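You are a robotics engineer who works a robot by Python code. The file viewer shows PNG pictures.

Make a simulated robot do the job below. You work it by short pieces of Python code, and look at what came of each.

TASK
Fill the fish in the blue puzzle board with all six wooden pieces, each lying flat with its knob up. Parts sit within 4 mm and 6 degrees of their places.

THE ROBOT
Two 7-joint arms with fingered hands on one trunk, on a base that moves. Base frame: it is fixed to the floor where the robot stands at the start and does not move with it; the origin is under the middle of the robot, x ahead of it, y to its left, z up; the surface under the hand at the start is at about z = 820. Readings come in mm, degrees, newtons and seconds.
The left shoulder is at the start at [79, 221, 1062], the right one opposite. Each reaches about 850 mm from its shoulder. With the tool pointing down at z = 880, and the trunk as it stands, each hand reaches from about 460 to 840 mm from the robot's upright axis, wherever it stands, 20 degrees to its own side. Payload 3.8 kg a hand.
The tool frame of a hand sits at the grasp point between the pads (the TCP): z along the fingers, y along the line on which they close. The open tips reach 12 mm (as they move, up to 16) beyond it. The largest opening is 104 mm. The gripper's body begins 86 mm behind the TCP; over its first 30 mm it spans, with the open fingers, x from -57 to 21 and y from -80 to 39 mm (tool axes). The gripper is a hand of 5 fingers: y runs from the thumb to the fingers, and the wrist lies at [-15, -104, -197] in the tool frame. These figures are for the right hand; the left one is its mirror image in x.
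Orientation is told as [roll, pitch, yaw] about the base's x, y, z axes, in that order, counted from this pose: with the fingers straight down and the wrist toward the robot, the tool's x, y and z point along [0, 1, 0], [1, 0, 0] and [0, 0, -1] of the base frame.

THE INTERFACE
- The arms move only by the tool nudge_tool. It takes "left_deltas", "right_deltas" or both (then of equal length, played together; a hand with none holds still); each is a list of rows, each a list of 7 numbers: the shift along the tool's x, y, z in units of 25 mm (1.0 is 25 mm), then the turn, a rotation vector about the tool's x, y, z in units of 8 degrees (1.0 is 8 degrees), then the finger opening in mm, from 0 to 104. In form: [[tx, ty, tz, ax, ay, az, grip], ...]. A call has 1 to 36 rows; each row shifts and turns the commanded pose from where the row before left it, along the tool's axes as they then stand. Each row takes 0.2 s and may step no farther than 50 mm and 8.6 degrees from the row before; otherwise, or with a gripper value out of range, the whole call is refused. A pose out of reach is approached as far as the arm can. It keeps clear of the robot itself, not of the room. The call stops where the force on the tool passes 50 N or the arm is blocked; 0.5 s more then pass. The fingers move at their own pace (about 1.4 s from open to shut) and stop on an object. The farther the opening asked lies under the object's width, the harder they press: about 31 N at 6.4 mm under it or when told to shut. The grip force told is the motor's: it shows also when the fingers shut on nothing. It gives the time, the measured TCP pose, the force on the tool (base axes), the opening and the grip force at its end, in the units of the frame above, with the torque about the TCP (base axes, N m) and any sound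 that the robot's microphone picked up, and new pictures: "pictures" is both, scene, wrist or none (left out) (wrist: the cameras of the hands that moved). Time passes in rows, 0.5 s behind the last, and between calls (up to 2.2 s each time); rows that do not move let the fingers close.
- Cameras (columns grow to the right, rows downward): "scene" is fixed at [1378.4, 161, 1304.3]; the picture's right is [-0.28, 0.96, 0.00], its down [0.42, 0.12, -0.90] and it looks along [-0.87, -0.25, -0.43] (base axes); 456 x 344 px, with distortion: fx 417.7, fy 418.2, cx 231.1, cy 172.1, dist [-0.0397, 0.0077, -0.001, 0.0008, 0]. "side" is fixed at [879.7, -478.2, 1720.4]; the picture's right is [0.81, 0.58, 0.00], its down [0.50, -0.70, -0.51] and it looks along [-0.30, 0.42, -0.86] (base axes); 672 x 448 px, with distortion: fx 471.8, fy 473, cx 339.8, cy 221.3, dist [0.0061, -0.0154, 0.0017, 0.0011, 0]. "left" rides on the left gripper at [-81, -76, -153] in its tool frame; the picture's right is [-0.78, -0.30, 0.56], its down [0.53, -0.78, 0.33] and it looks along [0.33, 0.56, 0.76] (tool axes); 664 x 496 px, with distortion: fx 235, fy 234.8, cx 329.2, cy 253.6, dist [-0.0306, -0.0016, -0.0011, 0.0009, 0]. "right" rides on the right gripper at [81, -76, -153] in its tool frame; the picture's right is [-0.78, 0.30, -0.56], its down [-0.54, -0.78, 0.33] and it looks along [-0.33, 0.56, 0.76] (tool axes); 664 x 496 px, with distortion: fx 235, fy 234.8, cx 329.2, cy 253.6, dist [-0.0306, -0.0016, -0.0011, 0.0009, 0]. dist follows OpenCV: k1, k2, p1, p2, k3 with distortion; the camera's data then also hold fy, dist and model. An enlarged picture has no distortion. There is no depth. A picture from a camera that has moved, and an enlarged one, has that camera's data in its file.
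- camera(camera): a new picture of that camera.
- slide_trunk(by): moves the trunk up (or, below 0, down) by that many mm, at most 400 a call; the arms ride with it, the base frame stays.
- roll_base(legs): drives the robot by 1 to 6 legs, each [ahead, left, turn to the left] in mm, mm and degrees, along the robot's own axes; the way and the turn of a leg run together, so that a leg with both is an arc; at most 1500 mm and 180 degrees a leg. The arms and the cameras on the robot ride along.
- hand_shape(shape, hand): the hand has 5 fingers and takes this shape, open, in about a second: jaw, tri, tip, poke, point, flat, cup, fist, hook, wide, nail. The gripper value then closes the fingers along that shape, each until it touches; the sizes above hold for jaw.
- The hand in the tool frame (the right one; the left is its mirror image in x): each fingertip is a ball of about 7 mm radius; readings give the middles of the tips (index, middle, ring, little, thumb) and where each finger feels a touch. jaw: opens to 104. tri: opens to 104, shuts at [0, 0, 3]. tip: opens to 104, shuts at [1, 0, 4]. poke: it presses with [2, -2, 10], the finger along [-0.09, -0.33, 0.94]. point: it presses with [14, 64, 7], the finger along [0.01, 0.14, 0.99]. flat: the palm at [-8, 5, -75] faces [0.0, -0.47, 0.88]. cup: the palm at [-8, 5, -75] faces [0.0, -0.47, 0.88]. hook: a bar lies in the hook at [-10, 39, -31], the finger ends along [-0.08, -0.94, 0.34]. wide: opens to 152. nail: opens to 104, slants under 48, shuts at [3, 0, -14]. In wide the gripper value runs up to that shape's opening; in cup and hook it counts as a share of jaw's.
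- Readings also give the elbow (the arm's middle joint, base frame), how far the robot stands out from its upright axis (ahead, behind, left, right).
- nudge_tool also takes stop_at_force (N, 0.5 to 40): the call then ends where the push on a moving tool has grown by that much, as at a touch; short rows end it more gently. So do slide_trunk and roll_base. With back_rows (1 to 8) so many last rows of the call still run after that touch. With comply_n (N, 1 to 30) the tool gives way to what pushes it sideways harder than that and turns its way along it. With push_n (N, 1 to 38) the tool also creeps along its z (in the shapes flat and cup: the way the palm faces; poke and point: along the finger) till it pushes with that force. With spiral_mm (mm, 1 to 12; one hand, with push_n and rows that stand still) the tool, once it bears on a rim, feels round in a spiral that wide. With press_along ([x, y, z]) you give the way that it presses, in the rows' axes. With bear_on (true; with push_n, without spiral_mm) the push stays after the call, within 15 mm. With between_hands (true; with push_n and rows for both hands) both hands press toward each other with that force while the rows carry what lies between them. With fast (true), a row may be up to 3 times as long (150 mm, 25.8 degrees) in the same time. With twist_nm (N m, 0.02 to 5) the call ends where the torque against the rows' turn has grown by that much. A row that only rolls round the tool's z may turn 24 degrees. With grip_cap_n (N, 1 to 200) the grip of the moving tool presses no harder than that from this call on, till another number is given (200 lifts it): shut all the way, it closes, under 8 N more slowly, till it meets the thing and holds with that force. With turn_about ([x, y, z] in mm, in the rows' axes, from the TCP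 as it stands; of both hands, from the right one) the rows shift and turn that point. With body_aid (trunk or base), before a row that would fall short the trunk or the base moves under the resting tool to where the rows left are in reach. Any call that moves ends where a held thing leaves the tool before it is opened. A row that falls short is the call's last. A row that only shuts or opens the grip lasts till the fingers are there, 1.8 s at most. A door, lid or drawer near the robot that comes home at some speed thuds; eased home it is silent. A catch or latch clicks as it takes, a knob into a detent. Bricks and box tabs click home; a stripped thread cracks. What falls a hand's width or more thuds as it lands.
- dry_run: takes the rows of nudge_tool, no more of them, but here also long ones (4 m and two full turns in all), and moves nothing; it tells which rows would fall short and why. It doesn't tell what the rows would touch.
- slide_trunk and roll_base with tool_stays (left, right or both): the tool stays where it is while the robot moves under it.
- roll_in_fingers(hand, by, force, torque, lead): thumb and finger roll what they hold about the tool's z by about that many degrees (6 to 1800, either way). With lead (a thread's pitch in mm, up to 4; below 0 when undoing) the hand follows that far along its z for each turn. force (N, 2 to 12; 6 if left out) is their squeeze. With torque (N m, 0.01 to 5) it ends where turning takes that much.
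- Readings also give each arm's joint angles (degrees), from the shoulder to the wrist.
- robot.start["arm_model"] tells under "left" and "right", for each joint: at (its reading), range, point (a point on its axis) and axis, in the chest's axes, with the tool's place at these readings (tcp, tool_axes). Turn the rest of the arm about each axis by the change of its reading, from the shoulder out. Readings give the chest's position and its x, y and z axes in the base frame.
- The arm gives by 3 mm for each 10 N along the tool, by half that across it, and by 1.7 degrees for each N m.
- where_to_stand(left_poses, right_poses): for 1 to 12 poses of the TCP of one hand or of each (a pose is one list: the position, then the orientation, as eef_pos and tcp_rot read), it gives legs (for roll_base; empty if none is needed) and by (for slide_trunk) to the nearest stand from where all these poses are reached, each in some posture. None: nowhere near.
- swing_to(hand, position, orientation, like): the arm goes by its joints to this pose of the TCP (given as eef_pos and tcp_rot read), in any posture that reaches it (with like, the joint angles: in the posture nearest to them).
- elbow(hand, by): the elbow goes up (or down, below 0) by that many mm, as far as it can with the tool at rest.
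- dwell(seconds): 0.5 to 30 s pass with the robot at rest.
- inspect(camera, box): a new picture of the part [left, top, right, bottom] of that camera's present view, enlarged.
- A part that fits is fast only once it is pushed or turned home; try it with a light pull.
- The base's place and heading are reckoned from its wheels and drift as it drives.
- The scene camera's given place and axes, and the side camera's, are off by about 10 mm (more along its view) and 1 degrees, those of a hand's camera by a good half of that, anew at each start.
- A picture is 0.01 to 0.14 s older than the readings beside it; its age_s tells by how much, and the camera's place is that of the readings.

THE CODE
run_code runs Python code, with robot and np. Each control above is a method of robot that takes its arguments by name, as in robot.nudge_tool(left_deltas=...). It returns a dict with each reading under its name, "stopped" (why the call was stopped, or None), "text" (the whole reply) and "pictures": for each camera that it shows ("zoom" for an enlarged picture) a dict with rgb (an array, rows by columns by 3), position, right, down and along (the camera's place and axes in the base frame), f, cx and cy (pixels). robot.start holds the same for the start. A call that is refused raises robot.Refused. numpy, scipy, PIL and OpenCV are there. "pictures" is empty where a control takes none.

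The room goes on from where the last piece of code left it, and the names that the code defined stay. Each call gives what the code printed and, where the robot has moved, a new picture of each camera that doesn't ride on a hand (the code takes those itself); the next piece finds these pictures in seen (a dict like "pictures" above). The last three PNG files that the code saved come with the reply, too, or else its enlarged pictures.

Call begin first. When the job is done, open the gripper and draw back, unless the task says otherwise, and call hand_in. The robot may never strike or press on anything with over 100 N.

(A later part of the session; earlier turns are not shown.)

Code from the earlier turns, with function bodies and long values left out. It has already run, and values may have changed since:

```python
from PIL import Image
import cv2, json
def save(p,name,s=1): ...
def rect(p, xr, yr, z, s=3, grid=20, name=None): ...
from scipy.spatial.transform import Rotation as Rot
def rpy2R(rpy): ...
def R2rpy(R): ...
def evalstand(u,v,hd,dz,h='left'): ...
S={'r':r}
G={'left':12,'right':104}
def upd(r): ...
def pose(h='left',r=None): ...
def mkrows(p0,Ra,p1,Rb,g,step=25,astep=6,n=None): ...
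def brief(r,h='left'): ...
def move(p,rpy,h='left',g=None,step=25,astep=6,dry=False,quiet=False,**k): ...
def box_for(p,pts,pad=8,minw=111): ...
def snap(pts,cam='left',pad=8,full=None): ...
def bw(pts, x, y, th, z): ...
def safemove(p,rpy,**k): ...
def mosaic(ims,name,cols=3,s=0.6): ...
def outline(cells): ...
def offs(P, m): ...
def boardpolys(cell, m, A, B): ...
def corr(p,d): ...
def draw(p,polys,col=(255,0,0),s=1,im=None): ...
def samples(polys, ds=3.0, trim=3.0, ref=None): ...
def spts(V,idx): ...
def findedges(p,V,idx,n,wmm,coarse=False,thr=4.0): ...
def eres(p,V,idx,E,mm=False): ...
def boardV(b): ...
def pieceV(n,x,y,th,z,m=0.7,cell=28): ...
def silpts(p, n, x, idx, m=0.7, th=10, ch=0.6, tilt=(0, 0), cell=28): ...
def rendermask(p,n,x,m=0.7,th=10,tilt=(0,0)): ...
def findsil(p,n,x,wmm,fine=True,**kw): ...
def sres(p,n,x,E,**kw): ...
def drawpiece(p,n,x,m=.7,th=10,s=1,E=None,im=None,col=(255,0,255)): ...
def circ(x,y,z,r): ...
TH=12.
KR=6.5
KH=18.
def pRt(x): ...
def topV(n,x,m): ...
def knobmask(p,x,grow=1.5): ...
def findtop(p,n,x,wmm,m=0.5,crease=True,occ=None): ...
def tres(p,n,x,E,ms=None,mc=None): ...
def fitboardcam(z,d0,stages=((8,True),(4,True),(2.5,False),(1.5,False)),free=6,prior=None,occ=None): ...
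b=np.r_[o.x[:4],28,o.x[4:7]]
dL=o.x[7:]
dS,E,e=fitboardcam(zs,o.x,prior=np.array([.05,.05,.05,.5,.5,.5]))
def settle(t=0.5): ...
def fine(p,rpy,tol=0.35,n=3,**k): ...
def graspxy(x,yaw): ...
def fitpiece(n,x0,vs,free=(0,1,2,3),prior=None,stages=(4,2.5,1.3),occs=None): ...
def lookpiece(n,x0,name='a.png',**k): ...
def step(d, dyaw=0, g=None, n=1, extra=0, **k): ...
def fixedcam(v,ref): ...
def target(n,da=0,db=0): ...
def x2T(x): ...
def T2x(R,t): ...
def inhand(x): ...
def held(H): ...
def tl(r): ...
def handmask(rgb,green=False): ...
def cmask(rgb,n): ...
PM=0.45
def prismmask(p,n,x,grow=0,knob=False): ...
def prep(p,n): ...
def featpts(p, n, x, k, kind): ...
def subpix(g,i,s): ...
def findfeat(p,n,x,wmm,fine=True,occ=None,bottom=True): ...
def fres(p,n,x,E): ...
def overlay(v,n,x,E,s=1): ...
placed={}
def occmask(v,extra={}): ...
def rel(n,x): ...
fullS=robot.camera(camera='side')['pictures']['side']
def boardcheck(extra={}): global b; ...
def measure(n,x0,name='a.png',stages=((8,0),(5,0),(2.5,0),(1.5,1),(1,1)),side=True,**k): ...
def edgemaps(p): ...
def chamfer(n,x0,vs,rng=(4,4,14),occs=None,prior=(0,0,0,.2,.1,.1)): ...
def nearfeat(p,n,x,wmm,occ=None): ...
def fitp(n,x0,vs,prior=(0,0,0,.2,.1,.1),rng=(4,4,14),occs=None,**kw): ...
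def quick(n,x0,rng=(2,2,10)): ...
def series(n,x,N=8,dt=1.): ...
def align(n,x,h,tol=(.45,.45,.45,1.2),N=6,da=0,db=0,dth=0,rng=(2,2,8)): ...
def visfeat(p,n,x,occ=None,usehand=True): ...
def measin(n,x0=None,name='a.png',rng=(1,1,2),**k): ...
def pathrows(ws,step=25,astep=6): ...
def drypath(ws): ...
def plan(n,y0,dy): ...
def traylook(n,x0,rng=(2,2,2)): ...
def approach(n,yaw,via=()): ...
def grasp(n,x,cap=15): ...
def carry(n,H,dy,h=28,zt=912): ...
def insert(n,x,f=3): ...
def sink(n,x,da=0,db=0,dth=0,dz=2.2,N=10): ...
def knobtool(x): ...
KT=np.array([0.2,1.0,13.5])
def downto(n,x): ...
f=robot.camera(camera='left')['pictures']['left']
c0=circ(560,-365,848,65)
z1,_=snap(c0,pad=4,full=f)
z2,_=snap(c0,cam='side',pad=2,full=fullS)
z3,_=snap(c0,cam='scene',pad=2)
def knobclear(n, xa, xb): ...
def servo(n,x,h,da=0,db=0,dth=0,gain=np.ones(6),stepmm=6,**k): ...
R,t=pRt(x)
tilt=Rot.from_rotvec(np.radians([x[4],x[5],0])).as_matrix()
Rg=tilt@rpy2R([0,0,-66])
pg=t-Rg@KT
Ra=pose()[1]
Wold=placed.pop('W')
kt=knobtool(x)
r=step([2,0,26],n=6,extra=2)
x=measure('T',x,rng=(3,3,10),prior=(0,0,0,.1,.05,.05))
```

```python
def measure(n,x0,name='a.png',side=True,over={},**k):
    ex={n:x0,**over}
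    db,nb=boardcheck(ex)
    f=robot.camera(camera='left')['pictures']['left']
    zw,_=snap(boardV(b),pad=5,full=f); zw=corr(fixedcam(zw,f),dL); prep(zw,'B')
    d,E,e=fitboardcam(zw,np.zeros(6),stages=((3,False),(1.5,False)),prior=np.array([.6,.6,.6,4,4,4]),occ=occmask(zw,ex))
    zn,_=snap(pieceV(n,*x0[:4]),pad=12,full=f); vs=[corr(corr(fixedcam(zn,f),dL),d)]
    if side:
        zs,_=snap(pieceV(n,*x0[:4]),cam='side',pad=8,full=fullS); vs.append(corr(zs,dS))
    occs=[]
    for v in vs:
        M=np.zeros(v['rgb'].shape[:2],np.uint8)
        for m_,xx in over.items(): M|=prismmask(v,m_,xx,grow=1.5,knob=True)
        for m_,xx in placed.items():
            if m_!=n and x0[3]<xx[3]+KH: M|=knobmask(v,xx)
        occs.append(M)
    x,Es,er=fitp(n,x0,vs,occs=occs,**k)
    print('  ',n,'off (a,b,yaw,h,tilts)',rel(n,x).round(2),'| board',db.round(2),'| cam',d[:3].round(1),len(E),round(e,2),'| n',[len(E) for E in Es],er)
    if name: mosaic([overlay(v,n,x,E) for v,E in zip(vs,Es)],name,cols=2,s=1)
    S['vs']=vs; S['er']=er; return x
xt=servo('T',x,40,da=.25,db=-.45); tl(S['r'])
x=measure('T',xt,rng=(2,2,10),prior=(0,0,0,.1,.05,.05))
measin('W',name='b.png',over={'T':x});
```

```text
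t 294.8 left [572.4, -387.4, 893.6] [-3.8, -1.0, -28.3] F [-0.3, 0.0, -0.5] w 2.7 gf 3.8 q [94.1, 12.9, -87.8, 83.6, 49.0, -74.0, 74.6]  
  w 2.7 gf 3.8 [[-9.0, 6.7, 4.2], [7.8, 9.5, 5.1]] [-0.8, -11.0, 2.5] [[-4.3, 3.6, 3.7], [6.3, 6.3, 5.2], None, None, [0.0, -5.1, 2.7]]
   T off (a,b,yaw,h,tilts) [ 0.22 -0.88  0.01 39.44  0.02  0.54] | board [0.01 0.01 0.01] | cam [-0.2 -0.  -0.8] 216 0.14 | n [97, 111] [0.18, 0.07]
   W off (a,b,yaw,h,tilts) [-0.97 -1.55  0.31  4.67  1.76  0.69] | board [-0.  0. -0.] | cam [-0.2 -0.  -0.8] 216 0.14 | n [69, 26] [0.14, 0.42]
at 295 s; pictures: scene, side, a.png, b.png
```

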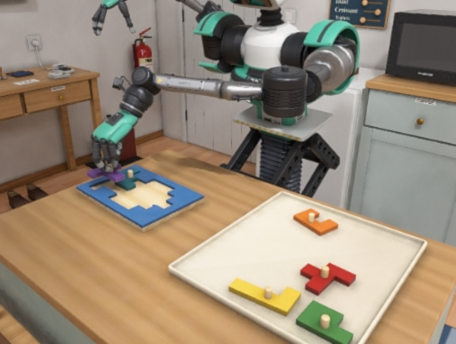

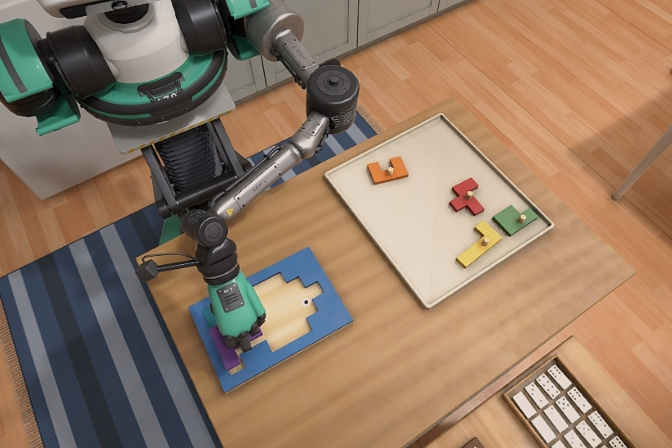

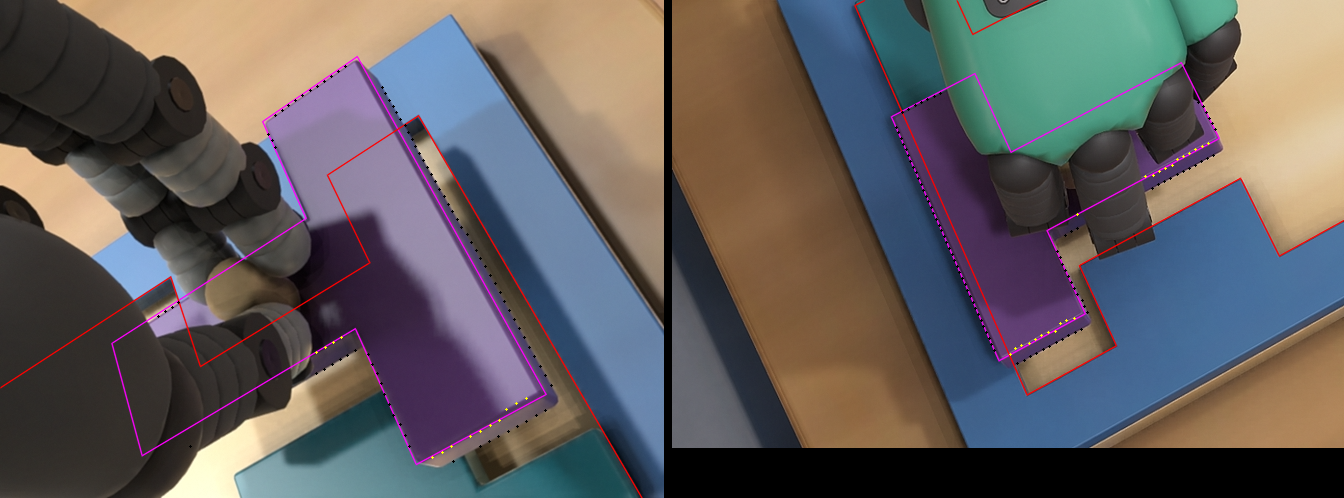

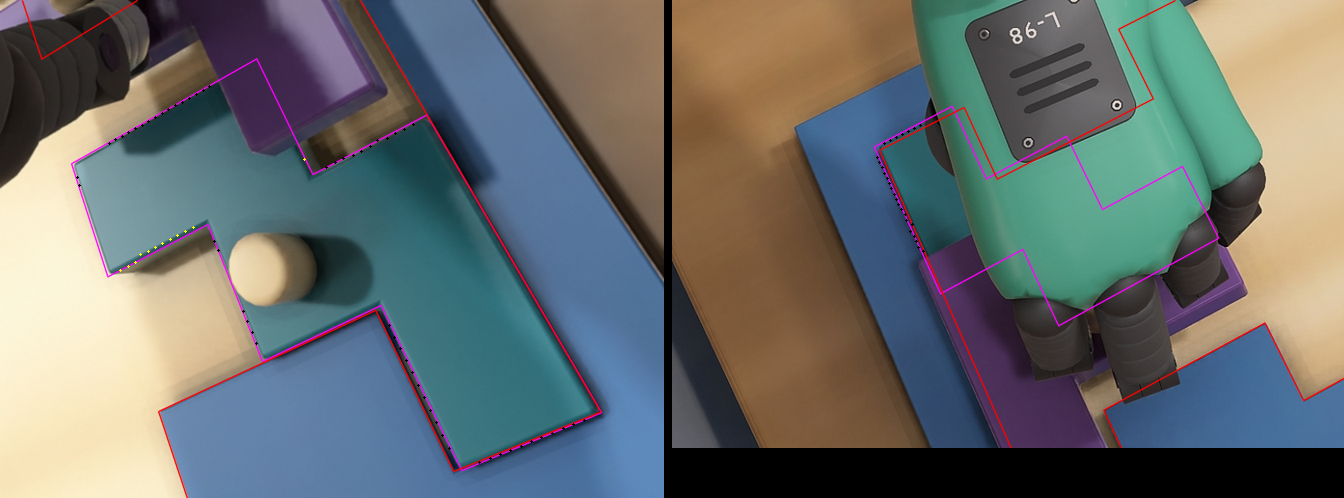

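```python
placed['W'][3:]=[b[3]+4,0,0]
xt=servo('T',x,18,da=0,db=-1.0); x=measure('T',xt,rng=(1,1,6))
x,ok=align('T',x,18,da=0,db=-1.0,tol=(.6,.6,.5,1.3),N=3,rng=(1,1,6)); print(ok)
if ok:
    xt=servo('T',x,13.8,da=0,db=-1.0,gain=np.array([0,0,.5,1,0,0])); print(S['r']['left_mean force']); x=measure('T',xt,rng=(1,1,4))
```

```text
t 296.2 left [574.0, -387.6, 871.3] [-3.5, -1.2, -28.4] F [0.6, 0.2, -0.5] w 2.7 gf 3.4 q [92.1, 12.7, -89.0, 83.1, 46.6, -72.6, 75.4]  
   T off (a,b,yaw,h,tilts) [ 0.22 -0.43 -0.04 18.21 -0.09  0.76] | board [ 0.01  0.01 -0.  ] | cam [-0.2 -0.7 -0.8] 205 0.17 | n [113, 109] [0.08, 0.09]
True
t 296.9 left [572.3, -386.9, 867.6] [-3.5, -1.2, -28.4] F [0.3, 0.8, -0.5] w 2.7 gf 3.6 q [91.8, 12.6, -89.2, 83.0, 46.3, -72.4, 75.6]  
[0.06, -0.08, -0.17]
   T off (a,b,yaw,h,tilts) [-0.36 -1.41  0.07 13.39 -0.88  1.08] | board [ 0.01 -0.01  0.  ] | cam [ 0.  -0.1  0.2] 192 0.12 | n [112, 111] [0.19, 0.16]
at 297 s; pictures: scene, side, a.png
```

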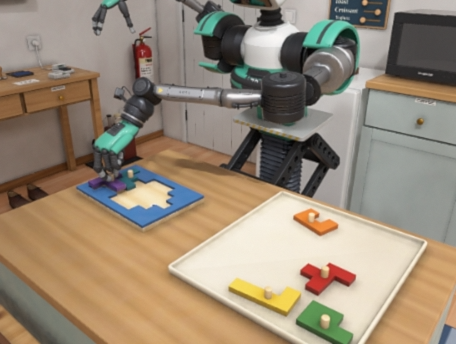

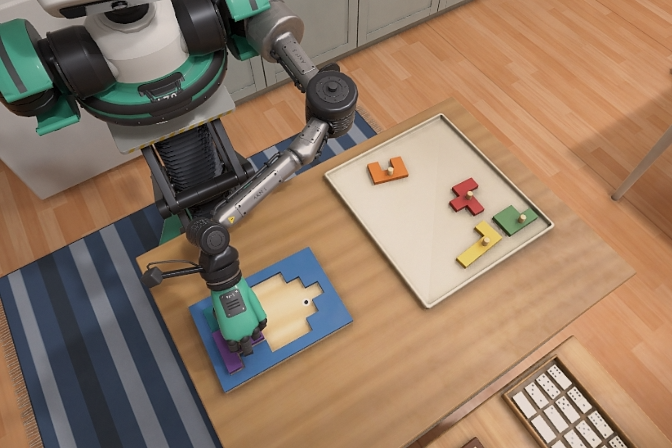

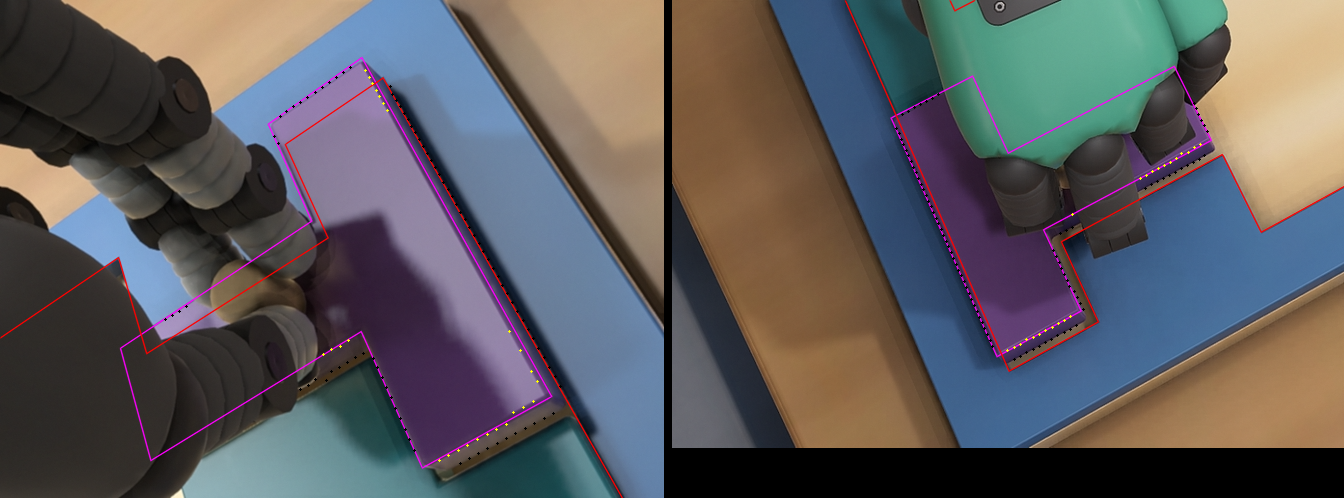

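```python
x,ok=align('T',x,13.6,da=0,db=-.1,tol=(.6,.5,.5,1.6),N=3,rng=(1,1,4)); print(ok)
if ok: x,ok=sink('T',x,0,-.1,dz=3.2); print(ok); tl(S['r'])
```

```text
t 297.7 left [573.2, -387.1, 868.5] [-2.4, -1.5, -28.5] F [-0.2, -0.8, 0.1] w 2.7 gf 3.9 q [92.1, 12.2, -89.5, 82.8, 45.9, -73.0, 75.4]  
   T off (a,b,yaw,h,tilts) [ 0.33  0.04 -0.25 14.38 -0.54  0.16] | board [ 0. -0.  0.] | cam [ 1.2 -1.1 -0.6] 195 0.13 | n [111, 110] [0.08, 0.08]
True
t 298.4 left [573.3, -387.1, 864.4] [-2.4, -1.5, -28.5] F [-0.6, -0.6, -0.4] w 2.7 gf 3.7 q [91.7, 12.1, -89.7, 82.6, 45.6, -72.8, 75.6]  
      F [-0.14, 0.07, -0.3] T [0.02, -0.04, 0.02]
   T off (a,b,yaw,h,tilts) [ 0.64 -0.19 -0.52 10.15 -0.42  0.94] | board [-0.   -0.01 -0.  ] | cam [ 1.1 -0.6  0.1] 192 0.14 | n [52, 85] [0.11, 0.09]
t 299.2 left [571.2, -386.7, 861.8] [-1.7, -2.2, -28.0] F [-0.7, 0.4, -0.7] w 2.7 gf 3.3 q [91.6, 11.7, -90.3, 82.9, 44.3, -73.4, 76.7]  
      F [0.03, -0.06, -0.45] T [-0.01, 0.01, -0.02]
   T off (a,b,yaw,h,tilts) [-0.04 -0.15 -0.13  7.2  -0.25  0.79] | board [ 0.    0.01 -0.  ] | cam [ 0.5 -0.5 -0.6] 190 0.14 | n [77, 74] [0.17, 0.09]
t 300.1 left [571.1, -386.1, 859.6] [-1.8, -2.1, -28.0] F [0.8, 0.0, -0.8] w 2.7 gf 3.4 q [91.3, 11.8, -90.4, 82.9, 44.0, -73.2, 76.9]  
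      F [0.02, 0.25, -0.39] T [-0.01, -0.01, 0.04]
   T off (a,b,yaw,h,tilts) [-0.49  0.22  0.01  4.44 -0.38  0.87] | board [0. 0. 0.] | cam [0.1 0.1 0.1] 178 0.12 | n [83, 87] [0.14, 0.12]
True
  w 2.7 gf 3.4 [[-9.0, 6.7, 4.2], [7.8, 9.5, 5.1]] [0.1, -11.4, 3.3] [[-4.0, 4.0, 3.7], [5.9, 5.5, 4.9], None, None, [2.0, -4.8, 3.2]]
at 300 s; pictures: scene, side, a.png
```

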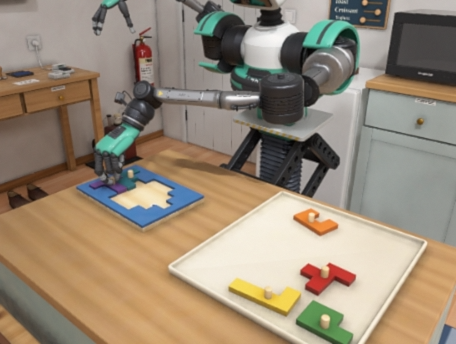

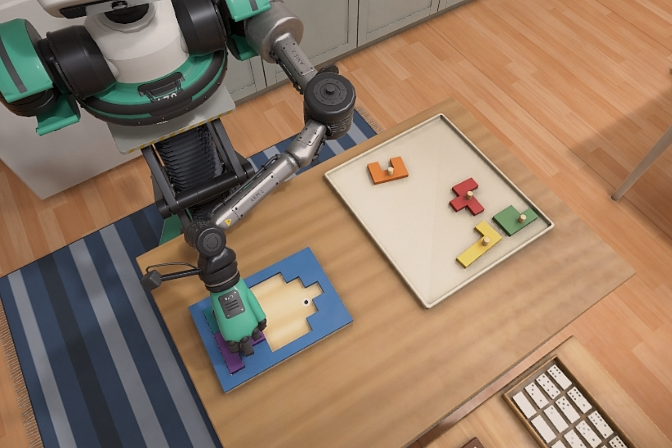

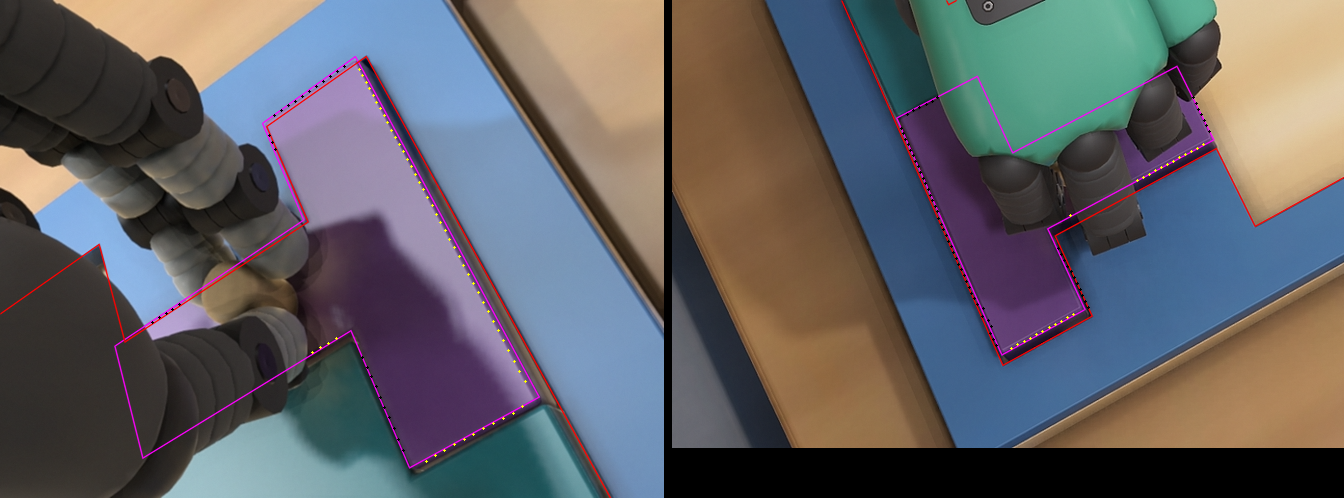

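```python
def release(n,x,view=None):
    r=step([0,0,-.4],extra=1)
    r=step([0,0,0],g=22,extra=2); r=step([0,0,30],n=5); brief(r)
    placed[n]=np.r_[x[:3],b[3]+4,0,0]
xt=servo('T',x,4.2,da=.2,db=-.7,gain=np.array([1,1,1,1,0,0]))
release('T',xt)
r=move([560,-280,925],[0,0,-26],g=34); settle()
measin('T',name='a.png'); measin('W',name='b.png');
for y0 in(-110,-100,-90,-80): print(y0,plan('L',y0,81.5))
```

```text
t 300.8 left [572.2, -387.3, 857.2] [-1.8, -2.2, -28.0] F [0.7, 1.3, -0.5] w 2.7 gf 3.3 q [91.2, 11.4, -90.4, 82.4, 44.0, -73.1, 76.8]  
t 304.5 left [571.9, -387.7, 887.5] [-1.7, -2.4, -28.0] F [-0.3, -0.3, -0.3] w 20.3 gf 0.0 q [94.4, 12.0, -89.3, 83.7, 47.0, -75.1, 75.8]  
t 305.9 left [559.9, -278.7, 924.3] [-0.2, -0.1, -25.9] F [-0.7, 0.6, -0.3] w 32.3 gf 0.0 q [97.1, 30.6, -86.2, 107.7, 51.9, -84.4, 78.0]  
   T off (a,b,yaw,h,tilts) [-0.04 -0.48  0.21  3.08 -0.61  0.35] | board [-0.    0.01 -0.01] | cam [-0.  -0.  -0.1] 241 0.07 | n [114, 137] [0.14, 0.11]
   W off (a,b,yaw,h,tilts) [-0.58 -0.31  0.72  3.78  0.28  0.4 ] | board [-0.01 -0.01 -0.  ] | cam [-0.1 -0.  -0.1] 250 0.06 | n [115, 118] [0.16, 0.09]
-110 left hand would fall short: row 2, 3, 4, 5 (row 2: the arm is stretched; short by 61.0 mm and 11.0 degrees; another posture of the arm reaches the last pose; with body_aid the robot looks for a place from which the rows are in reach)
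-100 left hand would fall short: row 2, 3, 4 (row 2: the arm is stretched; short by 45.0 mm and 7.0 degrees; another posture of the arm reaches the last pose; with body_aid the robot looks for a place from which the rows are in reach)
-90 left hand would fall short: row 2, 3, 4 (row 2: the arm is stretched; short by 27.0 mm and 4.0 degrees; another posture of the arm reaches the last pose; with body_aid the robot looks for a place from which the rows are in reach)
-80 left hand would fall short: row 2, 3, 4 (row 2: the arm is stretched; short by 8.0 mm and 1.0 degrees; another posture of the arm reaches the last pose; with body_aid the robot looks for a place from which the rows are in reach)
at 306 s; pictures: scene, side, a.png, b.png
```

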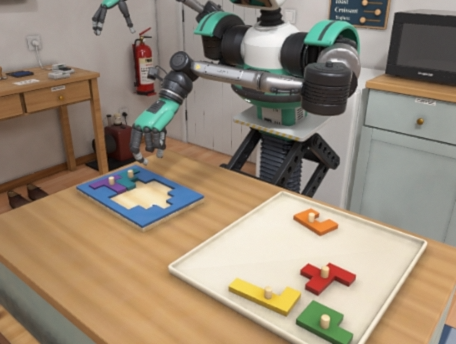

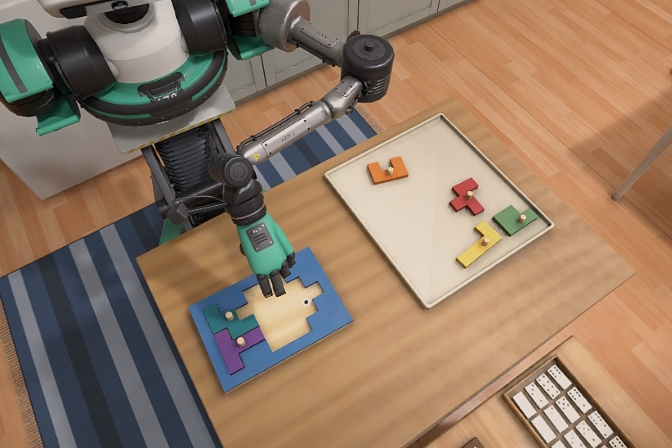

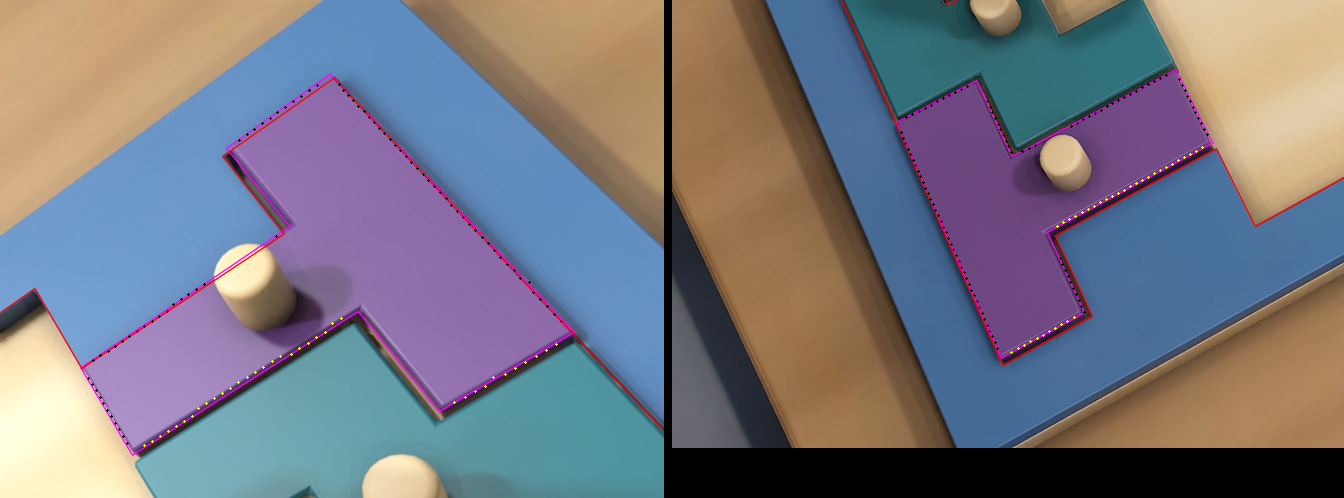

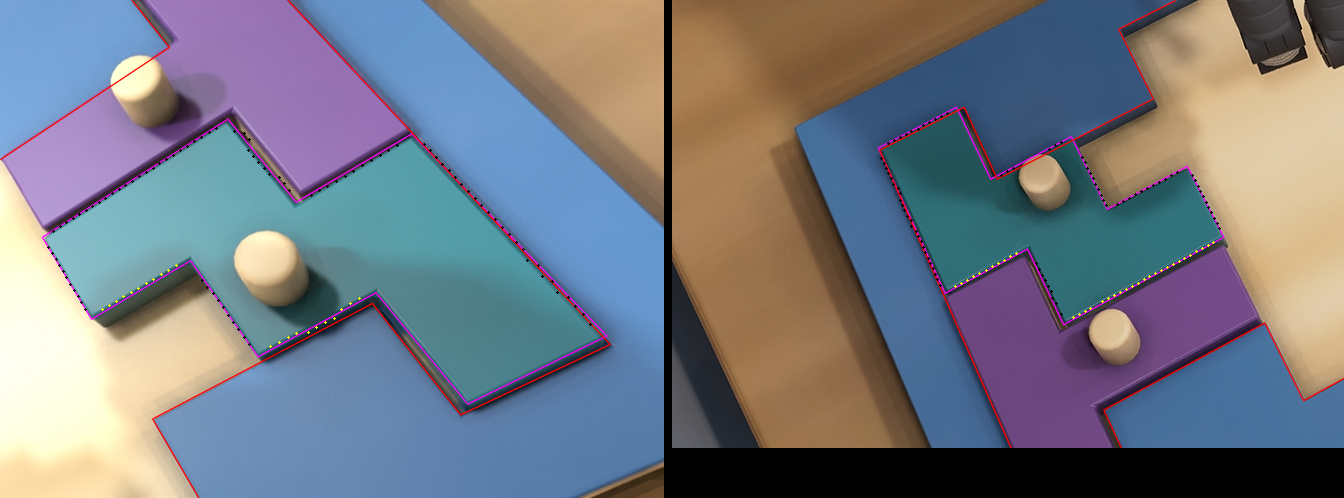

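```python
for y0 in(-70,-62): print(y0,plan('L',y0,81.5))
def handmask(rgb,green=False):
    hsv=cv2.cvtColor(cv2.GaussianBlur(rgb,(0,0),1.0),cv2.COLOR_RGB2HSV_FULL).astype(float); h=hsv[...,0]*360/256; s=hsv[...,1]/255; v=hsv[...,2]
    m=((s<0.22)&(v<150))|(v<22)
    if green: m|=((h>148)&(h<170)&(s>0.25))
    m=cv2.morphologyEx(m.astype(np.uint8),cv2.MORPH_OPEN,np.ones((17,17),np.uint8))
    return cv2.dilate(m,np.ones((7,7),np.uint8))>0
KT=np.array([0.2,1.0,13.0])
x,kt=approach('L',-66,via=[([700,-100,920],-45)])
```

```text
-70 every row is in reach
-62 every row is in reach
t 308.9 left [700.5, -100.5, 920.1] [-0.1, 0.4, -45.0] F [0.1, -0.5, 0.9] w 32.3 gf 0.1 q [94.3, 63.9, -82.4, 103.1, 74.1, -58.3, 23.7]  
   elbow [474.2, 268.0, 1096.9]
t 311.3 left [852.3, 67.5, 909.7] [0.0, -0.4, -66.1] F [1.2, 0.5, -0.2] w 32.3 gf 0.0 q [90.9, 51.8, -72.4, 39.6, 109.4, -70.6, -58.1]  
   elbow [497.6, 212.9, 1092.9]
t 312.4 left [853.8, 66.0, 878.2] [0.2, 0.4, -65.9] F [0.3, -0.3, -0.6] w 32.3 gf 0.0 q [87.6, 50.1, -71.7, 37.5, 109.4, -68.2, -60.1]  
L [853.74  66.32 -17.18 836.35  -0.01   0.29] 117 [0.1] knob base in tool [-0.03 -0.11 41.85]
t 315.7 left [853.0, 67.3, 850.2] [0.3, 0.4, -65.9] F [-0.5, -0.5, -0.1] w 32.3 gf 0.0 q [84.6, 48.7, -70.5, 35.1, 109.9, -66.4, -62.8]  
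L [854.68  66.37 -17.   838.34  -0.05   0.21] 109 [0.2] knob base in tool [ 1.17  1.48 12.06]
at 316 s; pictures: scene, side, a.png
```

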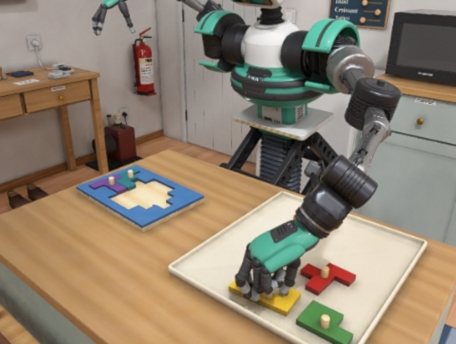

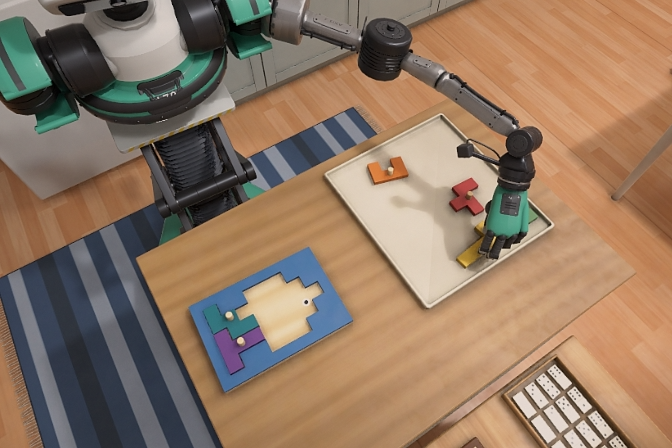

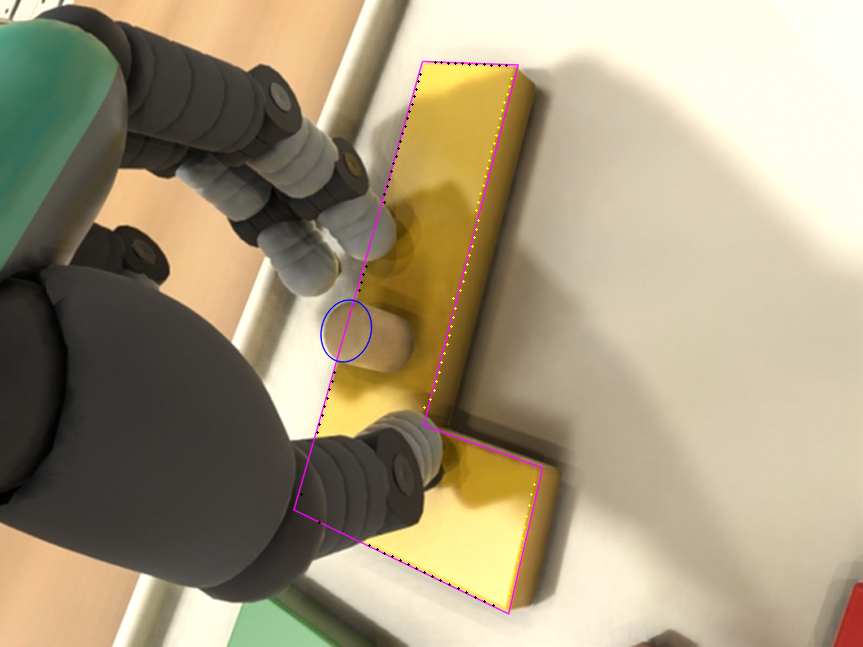

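```python
def grasp(n,x,cap=5):
    r=step([0,0,0],g=18,extra=1)
    r=step([0,0,0],g=0,extra=8,grip_cap_n=cap); tl(r)
    r=settle(1); tl(r); H=inhand(x)
    r=step([0,0,9],n=3,extra=2); tl(r); assert r.get('left_touch') is not None
    x=quick(n,held(H),(3,3,12)); H=inhand(x); print(x.round(1))
    r=step([0,0,51],n=5,extra=2); brief(r); tl(r); assert r.get('left_touch') is not None
    x=quick(n,held(H),(2,2,6)); H=inhand(x); print(x.round(1))
    Image.fromarray(overlay(*S['qv'],s=1.3)).save('a.png'); return H
H=grasp('L',x)
z,_=snap(circ(854,66,895,80),cam='scene',pad=2); save(z,'b.png',1.5)
```

```text
w 5.4 gf 4.7 [[-8.3, 9.5, 4.6], [8.2, 9.9, 3.8]] [0.4, -11.8, 2.9] [[-5.2, 6.2, 4.1], [5.0, 6.3, 4.4], None, None, [-0.3, -4.7, 2.8]]
  w 5.4 gf 4.7 [[-8.3, 9.5, 4.6], [8.2, 9.9, 3.8]] [0.4, -11.8, 2.9] [[-4.6, 5.8, 4.1], [4.8, 5.9, 3.2], None, None, [-0.1, -5.0, 2.6]]
  w 5.4 gf 5.1 [[-8.3, 9.5, 4.6], [8.2, 9.9, 3.8]] [0.4, -11.8, 2.9] [[-4.5, 6.6, 4.2], [4.8, 6.1, 3.9], None, None, [0.2, -4.5, 3.2]]
[853.4  64.5 -16.2 847.4   2.    1. ]
t 323.7 left [853.2, 67.7, 909.6] [0.1, 0.2, -65.9] F [-0.4, -0.1, -0.3] w 5.4 gf 4.9 q [91.3, 51.0, -73.1, 38.6, 109.1, -70.6, -58.1]  
  w 5.4 gf 4.9 [[-8.3, 9.5, 4.6], [8.2, 9.9, 3.8]] [0.4, -11.8, 2.9] [[-4.9, 5.7, 4.5], [5.1, 6.0, 4.2], None, None, [-0.4, -5.2, 2.5]]
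[853.9  66.9 -16.8 897.4   0.9   0.4]
at 324 s; pictures: scene, side, a.png, b.png
```

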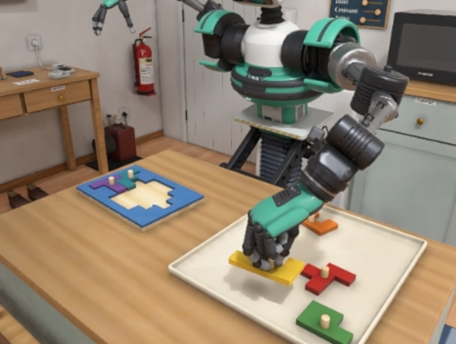

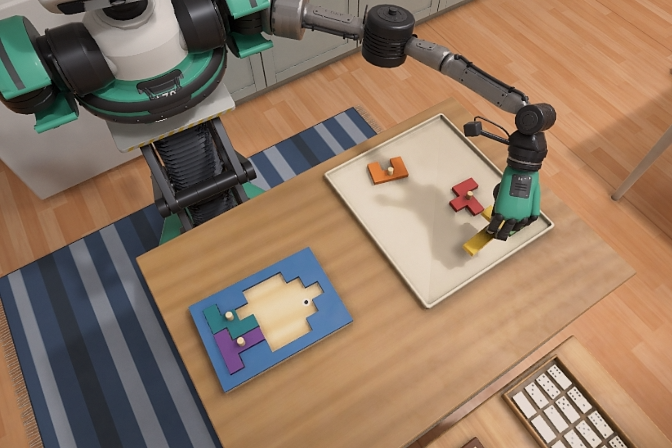

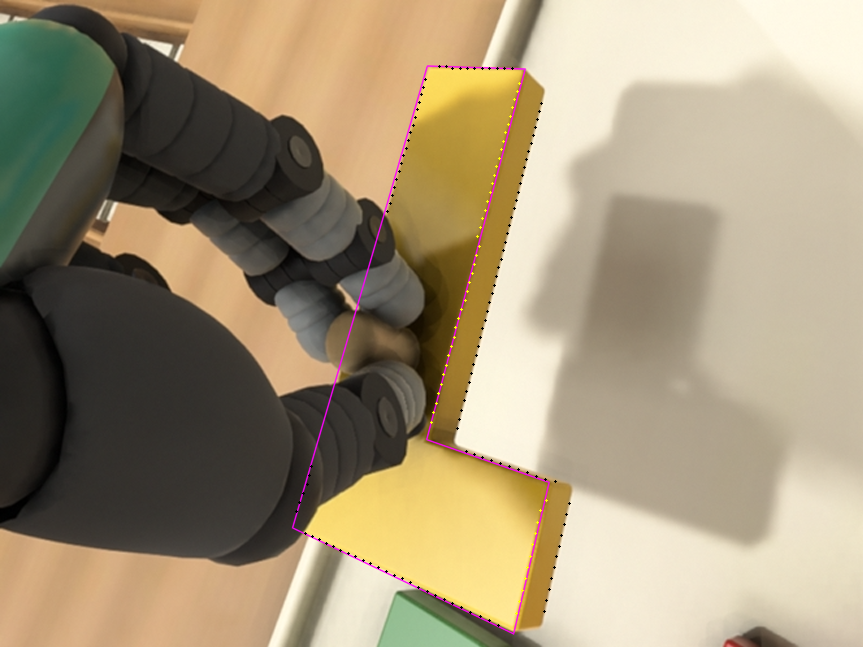

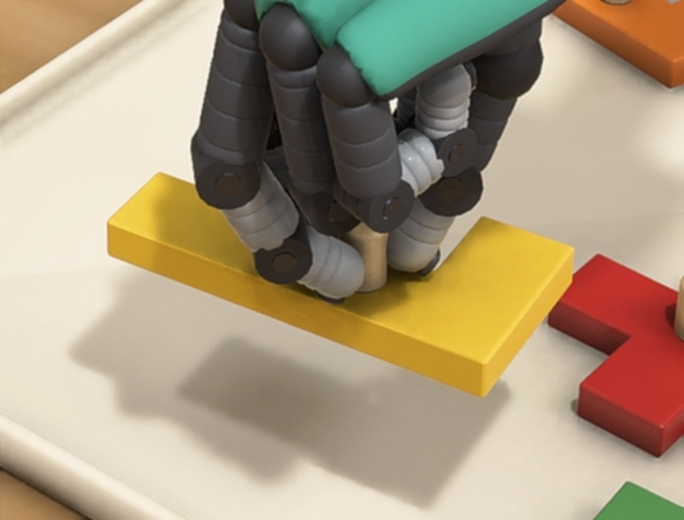

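```python
def carry(n,H,dy,h=42,zt=912,da=0,db=0):
    x=held(H); t=target(n,da,db); y0=S['r']['left_tcp_rot'][2]; p0=pose()[0]
    dy=dy+(t[2]-x[2]-dy+180)%360-180; print('turn',dy)
    for fr in(.5,1):
        r=safemove([*(p0[:2]+(t[:2]-p0[:2])*fr),zt],[0,0,y0+dy*fr],step=16,astep=3.5)
        assert r is not None and not r['stopped'] and r.get('left_touch') is not None
    r=step([0,0,b[3]+h-held(H)[3]],n=3,extra=4); brief(r); tl(r)
    return measure(n,held(H),rng=(3,3,10),prior=(0,0,0,.1,.05,.05))
x=carry('L',H,81.5,db=2)
```

```text
turn 81.04552252607414
t 327.5 left [714.2, -130.0, 913.8] [0.1, -0.2, -25.5] F [0.6, -0.1, 0.7] w 4.8 gf 3.7 q [95.0, 55.4, -86.2, 100.6, 58.7, -65.3, 51.9]  
   elbow [493.5, 227.8, 1106.0]
t 331.1 left [571.2, -320.4, 913.5] [0.0, 0.3, 15.4] F [0.0, 0.6, -0.5] w 4.9 gf 2.9 q [95.2, 8.1, -86.8, 81.3, 50.7, -105.9, 109.0]  
   elbow [490.0, -6.8, 1095.2]
t 332.6 left [571.7, -321.6, 893.7] [0.0, 0.3, 15.3] F [-0.2, -0.8, 0.0] w 4.9 gf 3.6 q [93.2, 7.8, -87.9, 80.4, 49.0, -104.0, 109.4]  
  w 4.9 gf 3.6 [[-8.3, 9.5, 4.6], [9.1, 10.9, 3.9]] [0.3, -11.3, 3.3] [[-5.1, 5.6, 4.5], [5.2, 6.8, 3.4], None, None, [0.0, -5.0, 3.3]]
   L off (a,b,yaw,h,tilts) [-0.25  2.69 -1.25 40.25 -0.37  2.26] | board [-0.02 -0.01  0.  ] | cam [ 0.3  0.9 -0.4] 233 0.09 | n [170, 122] [0.09, 0.12]
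at 333 s; pictures: scene, side, a.png
```

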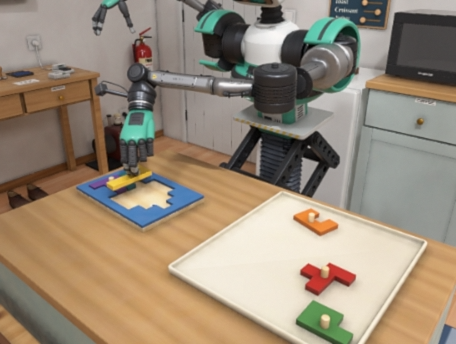

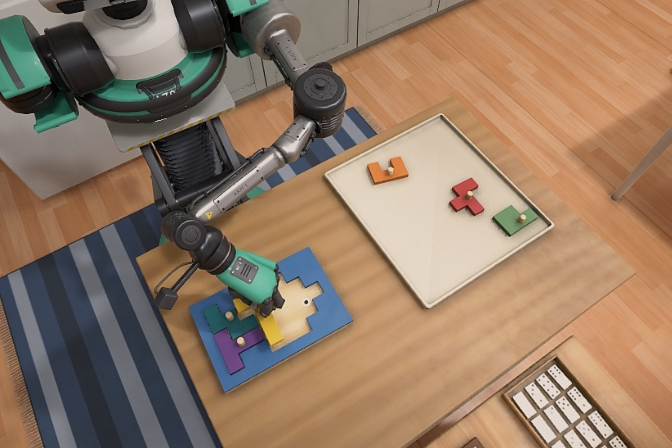

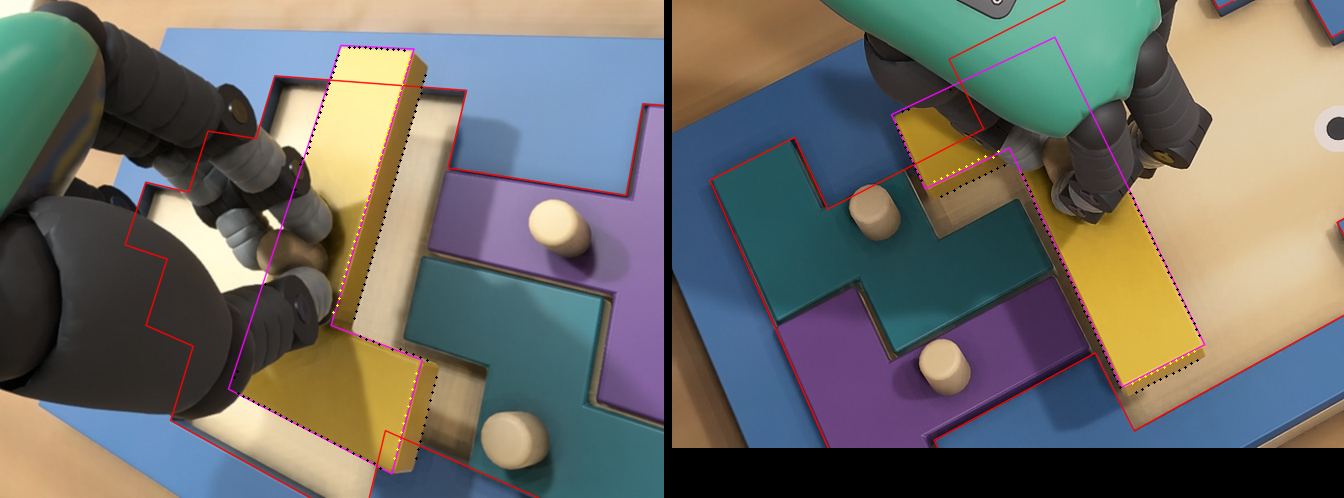

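```python
xt=servo('L',x,18.5,da=-1.3,db=3); x=measure('L',xt,rng=(1,1,4))
x,ok=align('L',x,18.5,da=-1.3,db=3,tol=(.7,1,.7,1.0),N=3,rng=(1,1,4)); print(ok)
if ok:
    xt=servo('L',x,14,da=-1.3,db=3,gain=np.array([0,0,.5,1,0,0])); print(S['r']['left_mean force']); x=measure('L',xt,rng=(1,1,4))
    x,ok=align('L',x,14,da=0,db=3,tol=(.55,1,.6,1.0),N=3,rng=(1,1,4)); print(ok)
    if ok: x,ok=sink('L',x,0,3,dz=3.3); print(ok); tl(S['r'])
```

```text
t 333.9 left [569.9, -321.3, 870.9] [0.1, -1.8, 16.2] F [0.2, 0.1, -1.2] w 4.9 gf 4.0 q [92.4, 6.7, -91.1, 80.0, 47.6, -103.3, 112.7]  
   L off (a,b,yaw,h,tilts) [-2.05  2.26 -0.25 18.94  0.11  0.23] | board [0. 0. 0.] | cam [-0.1  0.1 -0.7] 219 0.1 | n [167, 122] [0.12, 0.05]
t 334.8 left [570.7, -320.8, 870.8] [0.1, -1.8, 16.7] F [0.7, 0.2, -1.0] w 4.7 gf 2.9 q [92.3, 6.8, -91.1, 79.8, 47.6, -103.5, 112.9]  
   L off (a,b,yaw,h,tilts) [-1.47  3.9   0.23 18.45 -0.23  0.28] | board [-0.   -0.01  0.  ] | cam [-1.5 -0.1  0.8] 241 0.14 | n [167, 123] [0.11, 0.08]
True
t 335.7 left [571.7, -319.4, 866.3] [0.1, -1.8, 16.7] F [-0.1, 0.6, -0.2] w 4.6 gf 4.1 q [91.9, 6.7, -91.3, 79.5, 47.3, -103.1, 113.0]  
[-0.19, 0.19, -0.4]
   L off (a,b,yaw,h,tilts) [-1.26  3.9  -0.88 13.8  -0.22 -0.32] | board [ 0.01  0.   -0.  ] | cam [-1.  -0.1 -0.5] 217 0.08 | n [167, 120] [0.08, 0.08]
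t 336.5 left [571.3, -321.7, 866.5] [0.0, -1.8, 17.3] F [0.3, -0.8, -0.5] w 4.6 gf 4.0 q [91.9, 6.2, -91.2, 78.9, 47.4, -103.3, 113.1]  
   L off (a,b,yaw,h,tilts) [-0.2   2.75 -0.26 14.7  -0.03  0.22] | board [-0. -0.  0.] | cam [-0.4  0.8  0.8] 216 0.08 | n [168, 120] [0.09, 0.09]
True
t 337.2 left [572.1, -320.7, 862.6] [0.1, -1.8, 17.8] F [0.3, 0.3, -0.8] w 4.6 gf 4.0 q [91.5, 5.9, -91.3, 78.3, 47.2, -103.3, 113.5]  
      F [0.14, 0.0, -0.66] T [0.0, 0.02, -0.02]
   L off (a,b,yaw,h,tilts) [-0.23  2.95  0.13 11.08  0.33  0.38] | board [-0. -0. -0.] | cam [-0.6  0.5 -0.3] 212 0.1 | n [105, 98] [0.07, 0.04]
t 338.0 left [572.8, -320.8, 859.6] [0.1, -1.8, 17.8] F [0.6, -0.2, -0.2] w 4.6 gf 4.7 q [91.2, 6.1, -91.4, 78.3, 46.9, -103.0, 113.6]  
      F [0.1, -0.06, -0.37] T [0.01, 0.04, -0.02]
   L off (a,b,yaw,h,tilts) [-0.13  3.74  0.17  8.12  0.05  0.22] | board [0.   0.01 0.  ] | cam [0.8 0.8 0.4] 203 0.08 | n [104, 98] [0.09, 0.07]
t 338.6 left [573.1, -320.8, 855.4] [0.1, -1.8, 17.8] F [-0.1, 0.2, -0.3] w 4.6 gf 4.6 q [90.9, 6.0, -91.6, 78.0, 46.7, -102.7, 113.7]  
      F [0.21, 0.07, 0.16] T [-0.03, 0.03, 0.0]
   L off (a,b,yaw,h,tilts) [-0.1   3.67  0.04  4.01 -0.75 -0.33] | board [0. 0. 0.] | cam [-0.7  0.4 -0.3] 200 0.07 | n [107, 98] [0.1, 0.08]
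True
  w 4.6 gf 4.6 [[-8.3, 9.5, 4.6], [9.1, 10.9, 3.9]] [0.3, -11.3, 3.3] [[-5.7, 6.2, 4.9], [4.7, 5.7, 4.3], None, None, [0.3, -3.8, 2.5]]
at 339 s; pictures: scene, side, a.png
```

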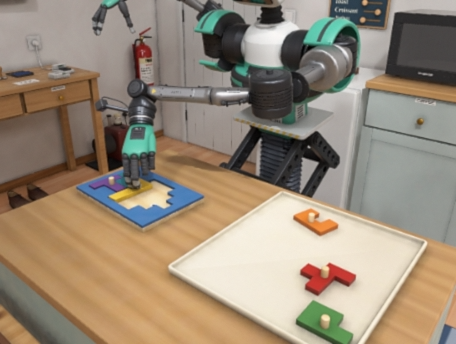

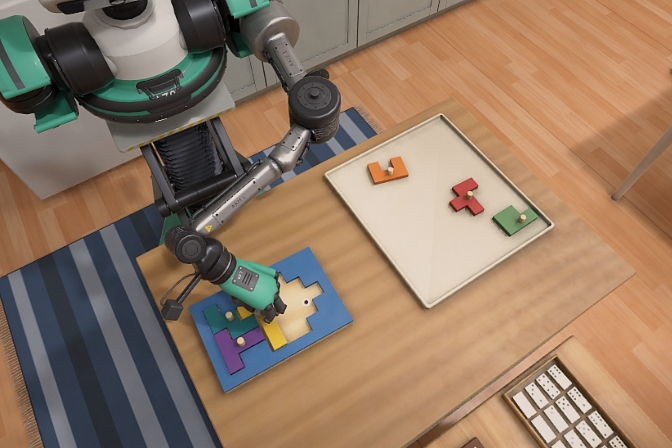

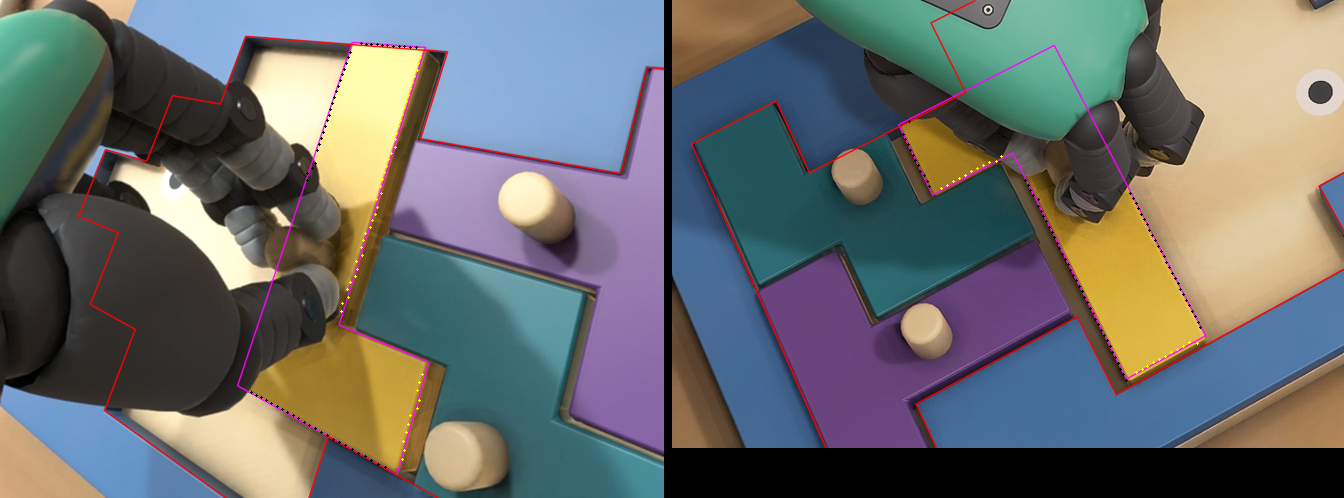

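```python
xt=servo('L',x,4.4,da=.4,db=-1.0,gain=np.array([1,1,1,1,0,0]),stepmm=1.5); print(S['r']['left_mean force'])
S['nobottom']=True; x=measure('L',xt,rng=(1,1,2),prior=(0,0,0,.2,.2,.2)); S['nobottom']=False
release('L',x)
r=move([580,-250,925],[0,0,-26],g=34); settle()
measin('L',name='a.png'); measin('W',name=None); measin('T',name=None)
for y0 in(40,55,70,85): print('P',y0,plan('P',y0,-183.6))
```

```text
t 340.0 left [570.2, -326.0, 857.2] [-0.4, -1.9, 17.3] F [0.5, 0.5, 0.4] w 5.5 gf 5.1 q [90.8, 5.5, -91.5, 77.9, 46.4, -102.4, 113.7]  
[0.24, 0.37, -0.26]
   L off (a,b,yaw,h,tilts) [-0.31 -1.23  0.38  4.19  1.36 -1.83] | board [-0.   -0.02  0.01] | cam [-2.1  1.9  0.2] 233 0.13 | n [98, 99] [0.1, 0.06]
t 344.1 left [570.5, -326.4, 887.5] [-0.4, -1.9, 17.3] F [0.1, -1.0, -0.6] w 20.9 gf 0.1 q [92.9, 5.8, -89.1, 78.9, 47.5, -105.0, 112.1]  
t 346.0 left [578.9, -250.1, 925.1] [0.3, -0.3, -25.8] F [1.0, -0.2, 0.4] w 32.8 gf 0.1 q [97.7, 36.5, -87.9, 109.9, 52.5, -81.5, 75.9]  
   L off (a,b,yaw,h,tilts) [ 0.34 -1.24  0.53  3.76  0.13  0.  ] | board [ 0.    0.01 -0.01] | cam [ 0.2 -0.2  0.6] 267 0.1 | n [150, 150] [0.08, 0.07]
   W off (a,b,yaw,h,tilts) [ 0.01 -0.43  0.18  4.03  0.82  0.09] | board [-0.01 -0.01 -0.  ] | cam [ 0.2 -0.2  0.6] 268 0.1 | n [116, 116] [0.08, 0.24]
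   T off (a,b,yaw,h,tilts) [ 0.02 -0.55  0.23  3.44 -0.17  0.47] | board [ 0.  0. -0.] | cam [ 0.3 -0.2  0.6] 269 0.11 | n [136, 117] [0.19, 0.12]
P 40 every row is in reach
P 55 every row is in reach
P 70 left hand would fall short: row 2, 3, 4 (row 2: the arm is stretched; short by 3.0 mm and 1.0 degrees; another posture of the arm reaches the last pose; with body_aid the robot looks for a place from which the rows are in reach)
P 85 left hand would fall short: row 2, 3, 4 (row 2: the arm is stretched; short by 31.0 mm and 7.0 degrees; another posture of the arm reaches the last pose; with body_aid the robot looks for a place from which the rows are in reach)
at 347 s; pictures: scene, side, a.png
```

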